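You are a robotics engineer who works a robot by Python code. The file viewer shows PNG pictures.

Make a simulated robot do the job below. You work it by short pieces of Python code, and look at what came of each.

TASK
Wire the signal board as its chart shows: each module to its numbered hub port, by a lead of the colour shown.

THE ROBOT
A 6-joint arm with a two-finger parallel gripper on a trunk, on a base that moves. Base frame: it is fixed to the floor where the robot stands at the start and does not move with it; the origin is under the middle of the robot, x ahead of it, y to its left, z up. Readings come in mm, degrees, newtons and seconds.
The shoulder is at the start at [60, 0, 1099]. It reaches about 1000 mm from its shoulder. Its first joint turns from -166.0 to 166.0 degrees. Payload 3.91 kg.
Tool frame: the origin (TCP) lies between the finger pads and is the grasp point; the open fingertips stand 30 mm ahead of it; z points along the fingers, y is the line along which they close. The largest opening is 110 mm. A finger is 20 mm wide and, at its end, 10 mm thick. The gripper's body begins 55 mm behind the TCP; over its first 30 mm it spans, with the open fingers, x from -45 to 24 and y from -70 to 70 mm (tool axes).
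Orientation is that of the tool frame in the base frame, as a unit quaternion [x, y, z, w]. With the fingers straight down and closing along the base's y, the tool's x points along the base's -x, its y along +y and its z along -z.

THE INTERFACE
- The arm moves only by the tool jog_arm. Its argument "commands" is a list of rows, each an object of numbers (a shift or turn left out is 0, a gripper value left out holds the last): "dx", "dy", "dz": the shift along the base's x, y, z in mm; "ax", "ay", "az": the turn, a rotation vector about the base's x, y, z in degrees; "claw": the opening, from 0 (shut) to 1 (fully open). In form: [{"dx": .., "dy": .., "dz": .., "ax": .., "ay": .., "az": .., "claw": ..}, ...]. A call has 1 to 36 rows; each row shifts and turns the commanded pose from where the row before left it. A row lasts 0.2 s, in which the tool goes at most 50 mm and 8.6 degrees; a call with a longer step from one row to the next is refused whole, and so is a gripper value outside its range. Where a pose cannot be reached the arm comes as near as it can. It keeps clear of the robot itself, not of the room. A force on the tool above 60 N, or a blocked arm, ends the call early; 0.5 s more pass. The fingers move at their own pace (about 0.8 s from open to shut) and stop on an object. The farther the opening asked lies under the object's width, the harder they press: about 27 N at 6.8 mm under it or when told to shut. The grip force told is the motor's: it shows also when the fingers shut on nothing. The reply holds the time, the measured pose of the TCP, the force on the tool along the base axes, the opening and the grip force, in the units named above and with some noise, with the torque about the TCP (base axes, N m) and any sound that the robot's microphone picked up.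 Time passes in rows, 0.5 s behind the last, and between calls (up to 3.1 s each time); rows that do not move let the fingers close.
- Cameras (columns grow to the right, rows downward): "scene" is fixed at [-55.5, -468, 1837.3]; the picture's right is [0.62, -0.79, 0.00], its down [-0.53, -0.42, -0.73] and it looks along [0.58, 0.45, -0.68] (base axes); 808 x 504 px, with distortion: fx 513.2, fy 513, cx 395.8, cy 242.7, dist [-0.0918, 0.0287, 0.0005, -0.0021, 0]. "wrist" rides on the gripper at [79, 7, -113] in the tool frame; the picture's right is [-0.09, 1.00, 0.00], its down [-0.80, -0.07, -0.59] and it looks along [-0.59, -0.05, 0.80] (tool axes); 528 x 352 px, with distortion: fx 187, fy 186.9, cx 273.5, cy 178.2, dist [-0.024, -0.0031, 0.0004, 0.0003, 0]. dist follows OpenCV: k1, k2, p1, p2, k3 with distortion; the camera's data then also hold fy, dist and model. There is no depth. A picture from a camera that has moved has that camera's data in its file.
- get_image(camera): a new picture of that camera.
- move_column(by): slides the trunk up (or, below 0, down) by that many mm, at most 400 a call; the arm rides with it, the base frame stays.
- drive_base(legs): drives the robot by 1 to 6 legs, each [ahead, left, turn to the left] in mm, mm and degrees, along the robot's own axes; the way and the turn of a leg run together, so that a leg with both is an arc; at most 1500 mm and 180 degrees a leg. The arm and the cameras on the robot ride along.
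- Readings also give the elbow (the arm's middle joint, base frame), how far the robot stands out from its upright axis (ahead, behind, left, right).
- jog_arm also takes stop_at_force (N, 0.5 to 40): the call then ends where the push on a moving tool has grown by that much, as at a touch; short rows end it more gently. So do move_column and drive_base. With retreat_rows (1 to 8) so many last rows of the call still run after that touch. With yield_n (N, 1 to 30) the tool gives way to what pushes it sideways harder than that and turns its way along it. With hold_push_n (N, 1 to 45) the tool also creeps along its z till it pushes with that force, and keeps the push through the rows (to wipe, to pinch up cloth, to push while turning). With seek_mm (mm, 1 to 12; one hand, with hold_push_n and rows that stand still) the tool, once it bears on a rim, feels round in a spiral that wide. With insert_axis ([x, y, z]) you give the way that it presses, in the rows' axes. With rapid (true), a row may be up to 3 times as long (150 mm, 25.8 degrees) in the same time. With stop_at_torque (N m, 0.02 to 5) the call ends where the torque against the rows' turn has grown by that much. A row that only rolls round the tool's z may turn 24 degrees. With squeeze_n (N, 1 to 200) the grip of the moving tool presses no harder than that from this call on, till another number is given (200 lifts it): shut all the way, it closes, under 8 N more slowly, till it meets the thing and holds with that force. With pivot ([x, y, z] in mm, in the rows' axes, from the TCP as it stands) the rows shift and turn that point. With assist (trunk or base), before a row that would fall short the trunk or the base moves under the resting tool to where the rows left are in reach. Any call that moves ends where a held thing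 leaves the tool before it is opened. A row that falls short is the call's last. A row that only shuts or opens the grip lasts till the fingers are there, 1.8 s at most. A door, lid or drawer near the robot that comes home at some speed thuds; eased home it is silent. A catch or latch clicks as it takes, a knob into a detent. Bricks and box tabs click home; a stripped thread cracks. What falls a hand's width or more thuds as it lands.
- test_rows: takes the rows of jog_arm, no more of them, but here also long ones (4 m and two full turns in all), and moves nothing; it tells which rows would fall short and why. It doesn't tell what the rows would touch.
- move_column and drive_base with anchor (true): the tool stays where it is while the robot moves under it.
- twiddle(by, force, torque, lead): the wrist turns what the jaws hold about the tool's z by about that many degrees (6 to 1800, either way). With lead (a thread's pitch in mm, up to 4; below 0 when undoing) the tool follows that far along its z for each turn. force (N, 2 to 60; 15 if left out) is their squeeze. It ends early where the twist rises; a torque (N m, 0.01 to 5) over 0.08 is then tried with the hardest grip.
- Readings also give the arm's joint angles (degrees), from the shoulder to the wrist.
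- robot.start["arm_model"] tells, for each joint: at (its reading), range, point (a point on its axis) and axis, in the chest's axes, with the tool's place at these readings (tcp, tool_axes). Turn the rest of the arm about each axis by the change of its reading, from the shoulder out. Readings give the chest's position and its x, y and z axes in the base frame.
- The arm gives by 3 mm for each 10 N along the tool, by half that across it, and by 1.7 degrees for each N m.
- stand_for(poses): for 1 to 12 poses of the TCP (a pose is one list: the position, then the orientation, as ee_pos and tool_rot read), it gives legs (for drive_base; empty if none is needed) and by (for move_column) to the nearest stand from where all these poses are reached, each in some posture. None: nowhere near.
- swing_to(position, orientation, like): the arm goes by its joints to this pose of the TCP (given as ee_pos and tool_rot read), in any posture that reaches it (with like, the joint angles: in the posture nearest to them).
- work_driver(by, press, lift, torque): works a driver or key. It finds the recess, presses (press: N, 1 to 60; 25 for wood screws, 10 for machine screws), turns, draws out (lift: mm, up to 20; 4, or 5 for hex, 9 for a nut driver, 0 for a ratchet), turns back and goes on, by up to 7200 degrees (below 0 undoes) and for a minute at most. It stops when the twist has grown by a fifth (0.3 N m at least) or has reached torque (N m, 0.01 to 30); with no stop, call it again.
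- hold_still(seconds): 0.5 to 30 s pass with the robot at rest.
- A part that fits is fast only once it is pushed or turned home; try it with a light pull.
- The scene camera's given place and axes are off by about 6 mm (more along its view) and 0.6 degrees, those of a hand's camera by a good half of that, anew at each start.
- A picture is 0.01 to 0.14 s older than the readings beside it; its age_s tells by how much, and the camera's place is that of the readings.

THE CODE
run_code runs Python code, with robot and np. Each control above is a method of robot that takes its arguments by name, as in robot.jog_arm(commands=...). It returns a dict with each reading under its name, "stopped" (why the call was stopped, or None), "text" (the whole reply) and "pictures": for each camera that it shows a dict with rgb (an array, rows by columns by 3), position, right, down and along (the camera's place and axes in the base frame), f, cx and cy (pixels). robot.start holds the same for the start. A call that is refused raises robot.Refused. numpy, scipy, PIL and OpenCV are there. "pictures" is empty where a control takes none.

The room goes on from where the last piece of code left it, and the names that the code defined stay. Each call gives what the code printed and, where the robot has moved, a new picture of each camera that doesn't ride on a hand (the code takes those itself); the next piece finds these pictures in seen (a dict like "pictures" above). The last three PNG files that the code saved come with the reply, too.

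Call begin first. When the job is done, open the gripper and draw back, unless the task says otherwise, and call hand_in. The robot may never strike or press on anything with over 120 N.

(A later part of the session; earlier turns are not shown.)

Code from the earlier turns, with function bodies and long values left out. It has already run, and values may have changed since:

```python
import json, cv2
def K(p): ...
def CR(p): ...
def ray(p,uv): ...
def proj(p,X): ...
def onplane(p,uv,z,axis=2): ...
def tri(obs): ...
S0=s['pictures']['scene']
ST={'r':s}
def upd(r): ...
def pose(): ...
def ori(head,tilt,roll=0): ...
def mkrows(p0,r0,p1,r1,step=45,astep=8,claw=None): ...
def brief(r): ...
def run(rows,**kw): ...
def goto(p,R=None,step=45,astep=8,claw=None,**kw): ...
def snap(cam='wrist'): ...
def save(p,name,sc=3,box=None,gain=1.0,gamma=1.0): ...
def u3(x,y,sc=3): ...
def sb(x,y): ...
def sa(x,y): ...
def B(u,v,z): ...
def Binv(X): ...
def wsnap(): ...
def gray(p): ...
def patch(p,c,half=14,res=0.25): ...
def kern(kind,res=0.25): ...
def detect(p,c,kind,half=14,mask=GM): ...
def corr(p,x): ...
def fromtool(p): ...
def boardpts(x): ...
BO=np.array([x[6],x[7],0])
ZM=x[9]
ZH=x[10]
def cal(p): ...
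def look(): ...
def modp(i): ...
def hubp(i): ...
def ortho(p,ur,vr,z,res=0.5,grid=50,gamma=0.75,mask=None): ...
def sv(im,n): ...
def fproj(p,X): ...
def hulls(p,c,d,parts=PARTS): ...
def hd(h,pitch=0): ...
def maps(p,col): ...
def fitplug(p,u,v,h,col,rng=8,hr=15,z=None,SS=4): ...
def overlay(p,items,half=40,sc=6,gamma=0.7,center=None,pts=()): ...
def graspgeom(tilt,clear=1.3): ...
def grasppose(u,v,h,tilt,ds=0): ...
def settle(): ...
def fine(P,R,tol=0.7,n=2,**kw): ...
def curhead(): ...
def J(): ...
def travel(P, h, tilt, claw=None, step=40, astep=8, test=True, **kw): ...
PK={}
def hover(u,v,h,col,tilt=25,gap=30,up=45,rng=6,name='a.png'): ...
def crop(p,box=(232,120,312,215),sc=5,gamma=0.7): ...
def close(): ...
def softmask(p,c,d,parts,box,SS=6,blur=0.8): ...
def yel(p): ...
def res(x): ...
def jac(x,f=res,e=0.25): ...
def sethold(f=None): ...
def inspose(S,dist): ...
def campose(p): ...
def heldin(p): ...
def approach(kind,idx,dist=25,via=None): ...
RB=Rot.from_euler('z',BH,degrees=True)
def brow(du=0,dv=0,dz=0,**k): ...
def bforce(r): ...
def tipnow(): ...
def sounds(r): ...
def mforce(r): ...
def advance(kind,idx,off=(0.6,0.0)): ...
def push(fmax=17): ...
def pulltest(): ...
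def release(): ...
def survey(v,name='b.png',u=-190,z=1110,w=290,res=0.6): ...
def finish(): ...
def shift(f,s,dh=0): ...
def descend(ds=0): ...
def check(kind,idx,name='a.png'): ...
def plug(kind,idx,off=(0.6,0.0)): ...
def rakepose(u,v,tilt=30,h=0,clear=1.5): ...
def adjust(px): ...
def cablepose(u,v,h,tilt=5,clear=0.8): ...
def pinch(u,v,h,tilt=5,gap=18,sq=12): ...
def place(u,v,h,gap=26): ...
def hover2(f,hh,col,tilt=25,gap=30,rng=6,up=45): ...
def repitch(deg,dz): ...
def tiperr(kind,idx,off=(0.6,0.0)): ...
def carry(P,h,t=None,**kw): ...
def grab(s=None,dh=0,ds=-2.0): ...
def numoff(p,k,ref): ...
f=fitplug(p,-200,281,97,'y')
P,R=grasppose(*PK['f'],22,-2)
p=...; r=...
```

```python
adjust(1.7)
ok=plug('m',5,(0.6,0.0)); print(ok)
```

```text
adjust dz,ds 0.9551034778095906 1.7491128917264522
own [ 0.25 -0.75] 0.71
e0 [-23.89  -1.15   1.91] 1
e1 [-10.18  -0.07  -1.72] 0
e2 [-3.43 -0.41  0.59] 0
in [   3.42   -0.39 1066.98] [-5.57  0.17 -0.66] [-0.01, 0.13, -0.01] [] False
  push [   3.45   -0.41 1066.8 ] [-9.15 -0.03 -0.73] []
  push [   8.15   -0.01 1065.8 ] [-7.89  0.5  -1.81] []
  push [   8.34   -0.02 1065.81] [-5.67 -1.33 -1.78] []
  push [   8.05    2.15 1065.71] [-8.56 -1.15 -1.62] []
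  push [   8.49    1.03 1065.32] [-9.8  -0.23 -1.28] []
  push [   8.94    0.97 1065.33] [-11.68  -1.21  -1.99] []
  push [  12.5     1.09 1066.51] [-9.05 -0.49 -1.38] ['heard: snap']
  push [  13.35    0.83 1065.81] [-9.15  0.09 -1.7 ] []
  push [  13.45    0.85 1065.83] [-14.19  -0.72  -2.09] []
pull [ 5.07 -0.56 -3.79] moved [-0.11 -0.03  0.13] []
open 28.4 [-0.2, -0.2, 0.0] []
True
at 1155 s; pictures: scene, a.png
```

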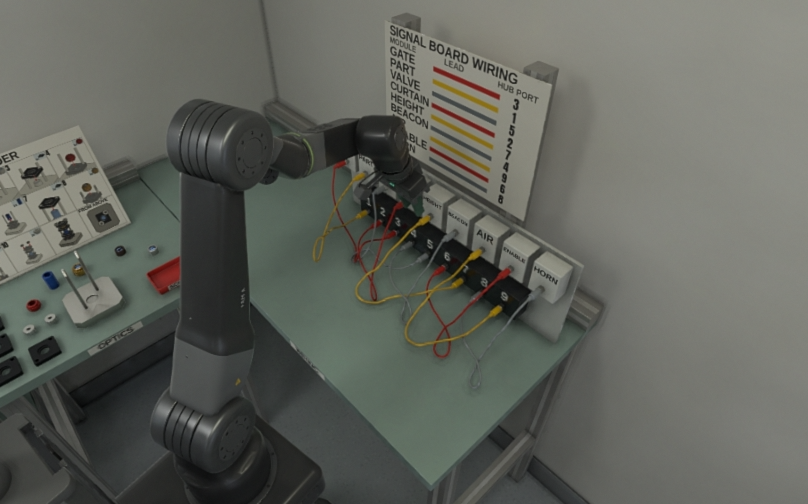

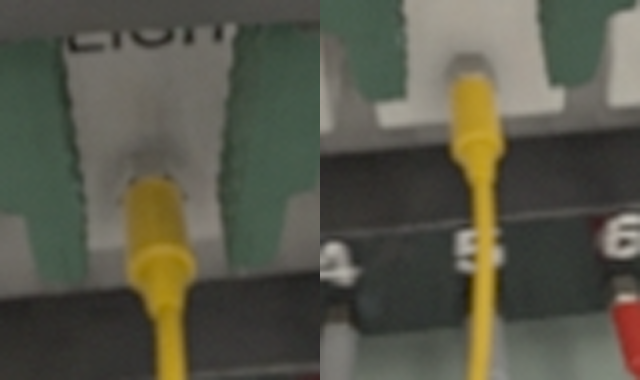

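```python
travel(B(-200,0,1200),0,25,claw=1.0)
travel(B(-170,0,1400),0,60); settle(); pc=look()
def faceview(p,u,vr,zr,res=0.6,gamma=0.75):
    zs=np.arange(zr[1],zr[0],-res); vs=np.arange(vr[1],vr[0],-res); V,Z=np.meshgrid(vs,zs)
    X=BO+RB.apply(np.c_[np.full(V.size,u),V.ravel(),Z.ravel()]); p['_M']=CR(p); uv=fproj(p,X).astype(np.float32)
    im=cv2.remap(p['rgb'],uv[:,0].reshape(V.shape),uv[:,1].reshape(V.shape),cv2.INTER_CUBIC)
    return ((im/255.)**gamma*255).astype(np.uint8)
sv(faceview(pc,55,(-280,280),(1130,1500),res=0.65),'a.png')
FIN=[]
for v in (200,0,-200):
    travel(B(-130,v,1170),0,22); settle(); FIN.append(look())
sv(np.vstack([crop(q,box=(90,60,450,215),sc=3) for q in FIN]),'b.png')
```

```text
at 1168 s; pictures: scene, a.png, b.png
```

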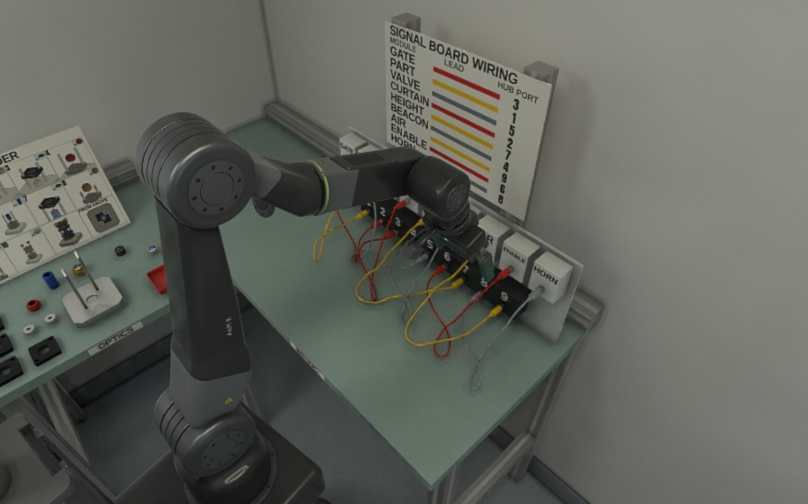

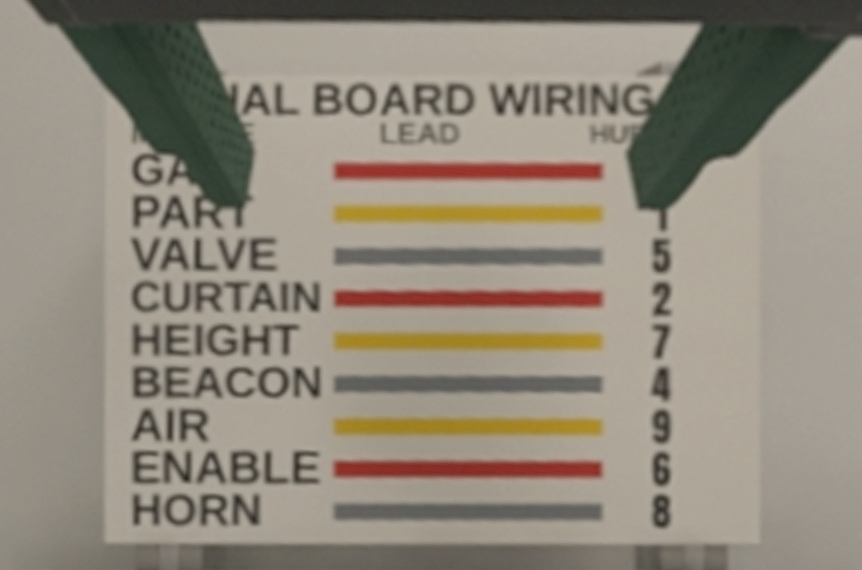

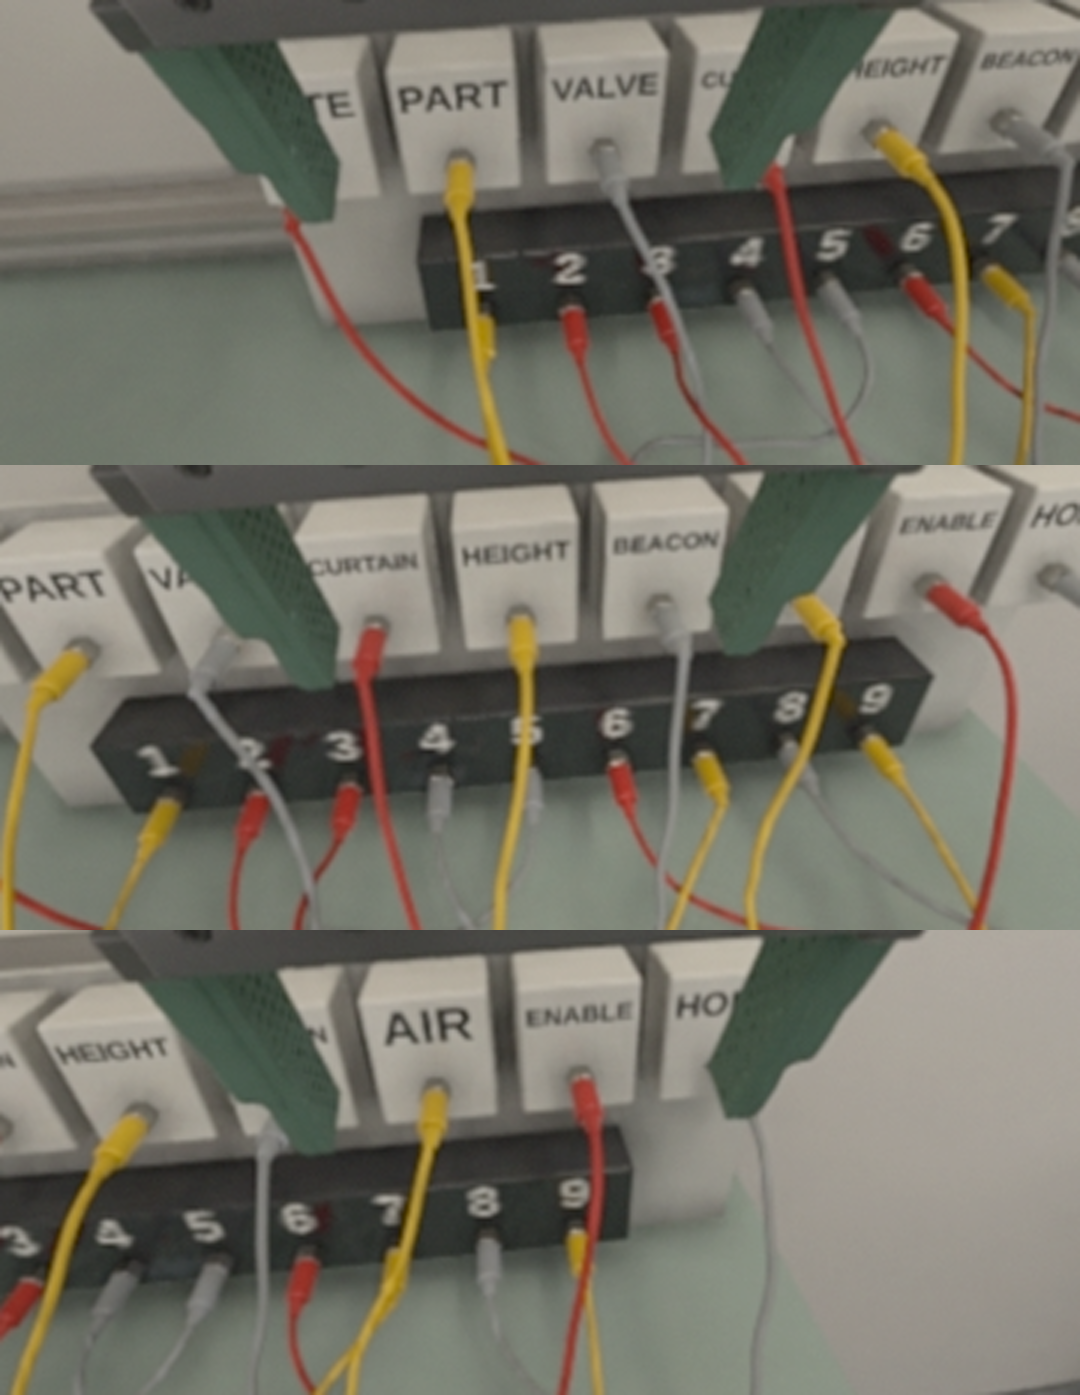

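```python
TV2=[]
for v in (-234,0,234):
    travel(B(-75,v,1270),0,0,claw=1.0); settle(); TV2.append(look())
rows_=[]
for z in (ZM,ZH):
    rows_.append(np.hstack([ortho(q,(-70,15),(v-117,v+117),z,res=0.5,grid=0) for q,v in list(zip(TV2,(-234,0,234)))[::-1]]))
im=np.vstack(rows_)
for k in range(2):
    for u in (0,-10,-35): 
        y=int((15-u)/0.5)+k*rows_[0].shape[0]; im[y,::4]=(0,255,255)
sv(im,'a.png')
r=travel(B(-420,250,1330),0,0,claw=1.0); r=upd(robot.hold_still(seconds=3)); print(brief(r),sounds(r))
q=snap('scene'); save(q,'b.png',sc=4,box=(290,120,610,410),gamma=0.8)
d=np.abs(q['rgb'].astype(int)-S0['rgb'].astype(int)).sum(2); sv(np.hstack([S0['rgb'][110:400,0:210],q['rgb'][110:400,0:210]]),'c.png')
```

```text
t=1180.1 pos=[345.4, 347.7, 1328.8] F=[-0.6, -0.1, -0.5] T=[0.02, 0.03, -0.02] gap=109.9 grip=0.1 J=[-58.9, 17.4, 0.0, 63.2, -0.1, 99.4, 68.9] stop=None []
at 1180 s; pictures: scene, a.png, b.png, c.png
```

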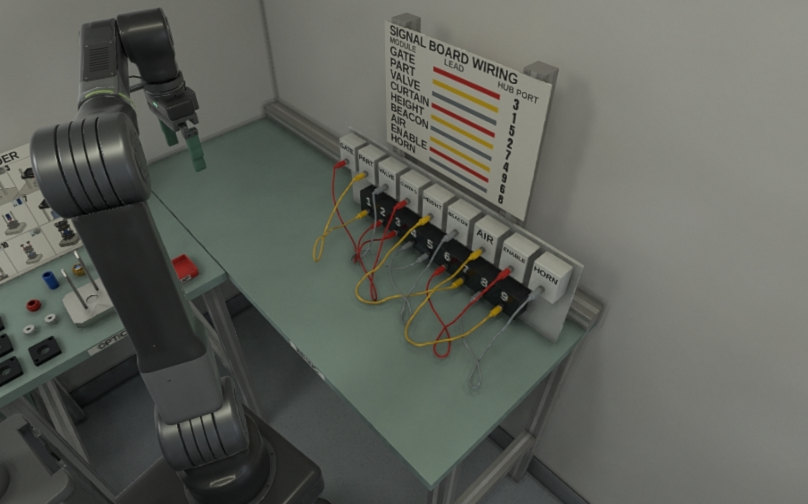

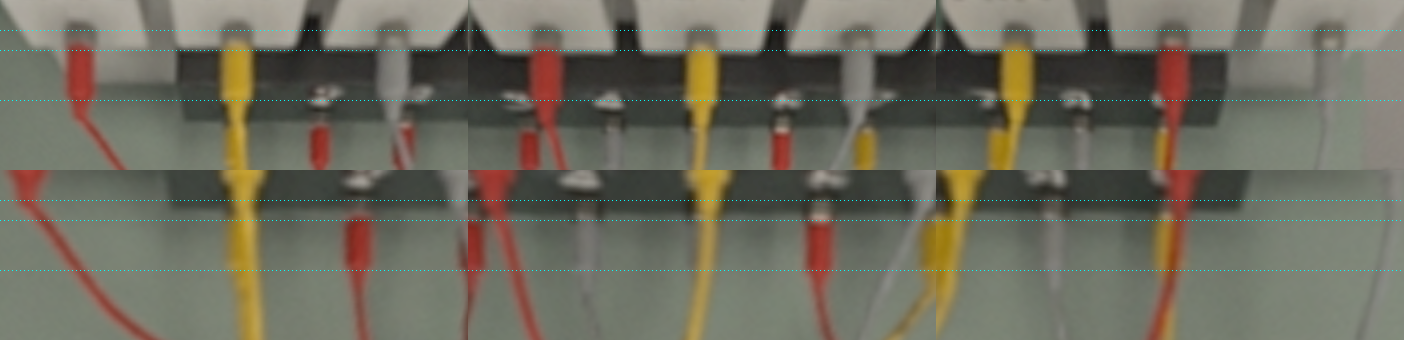

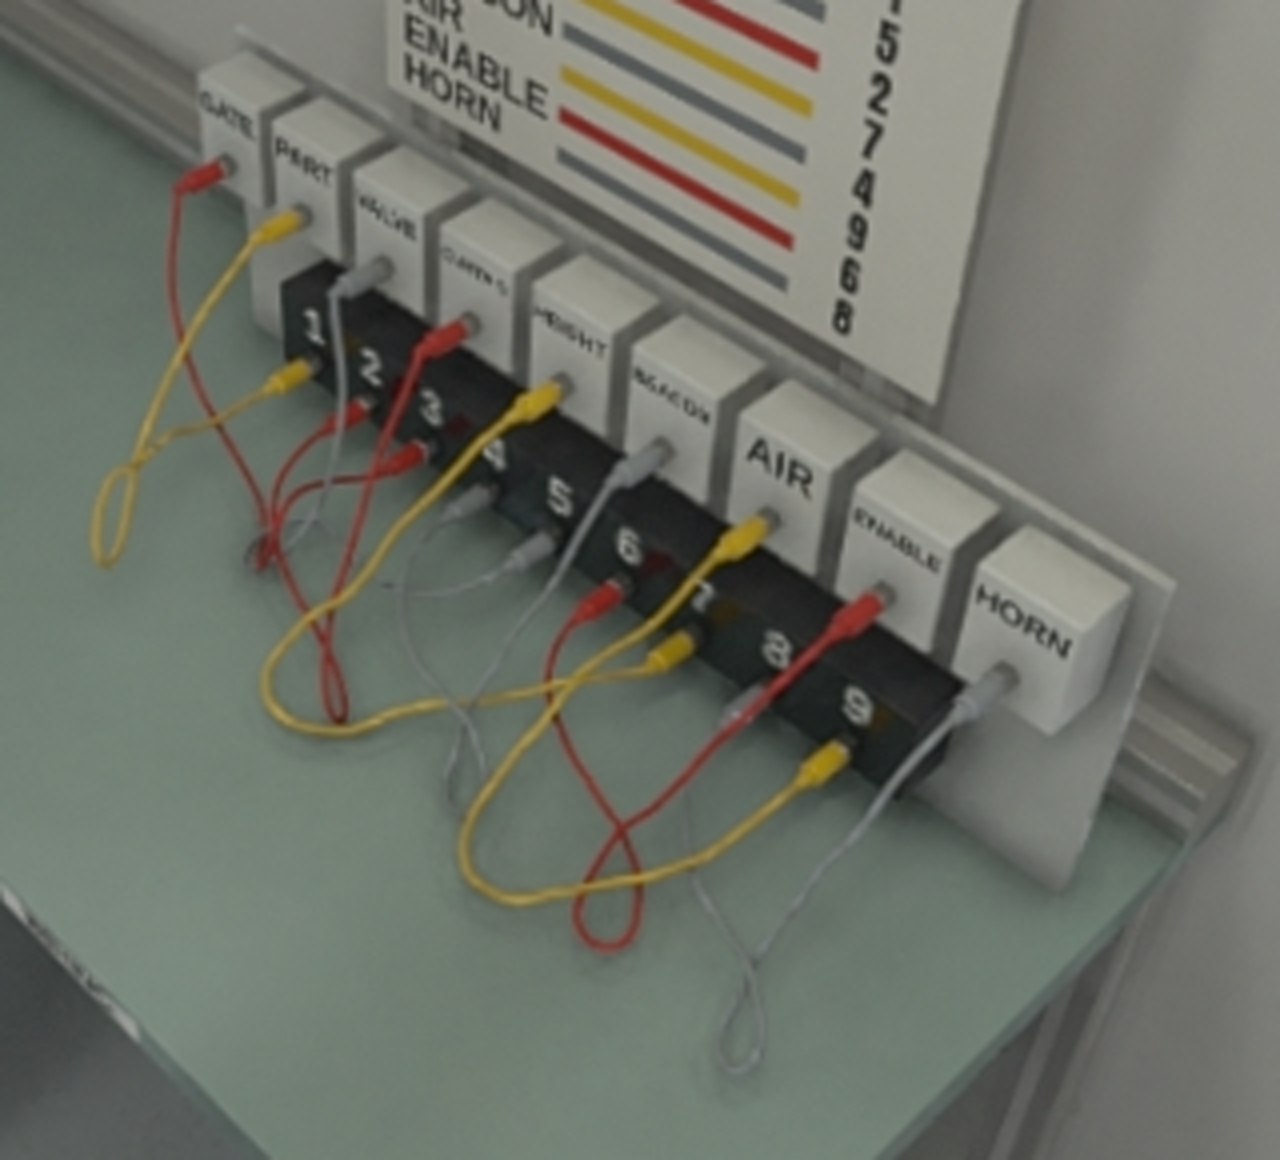

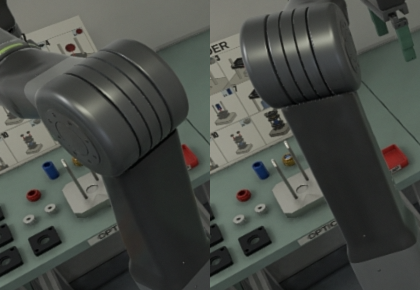

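Request:
hand_in()

```text
Handed in.
```

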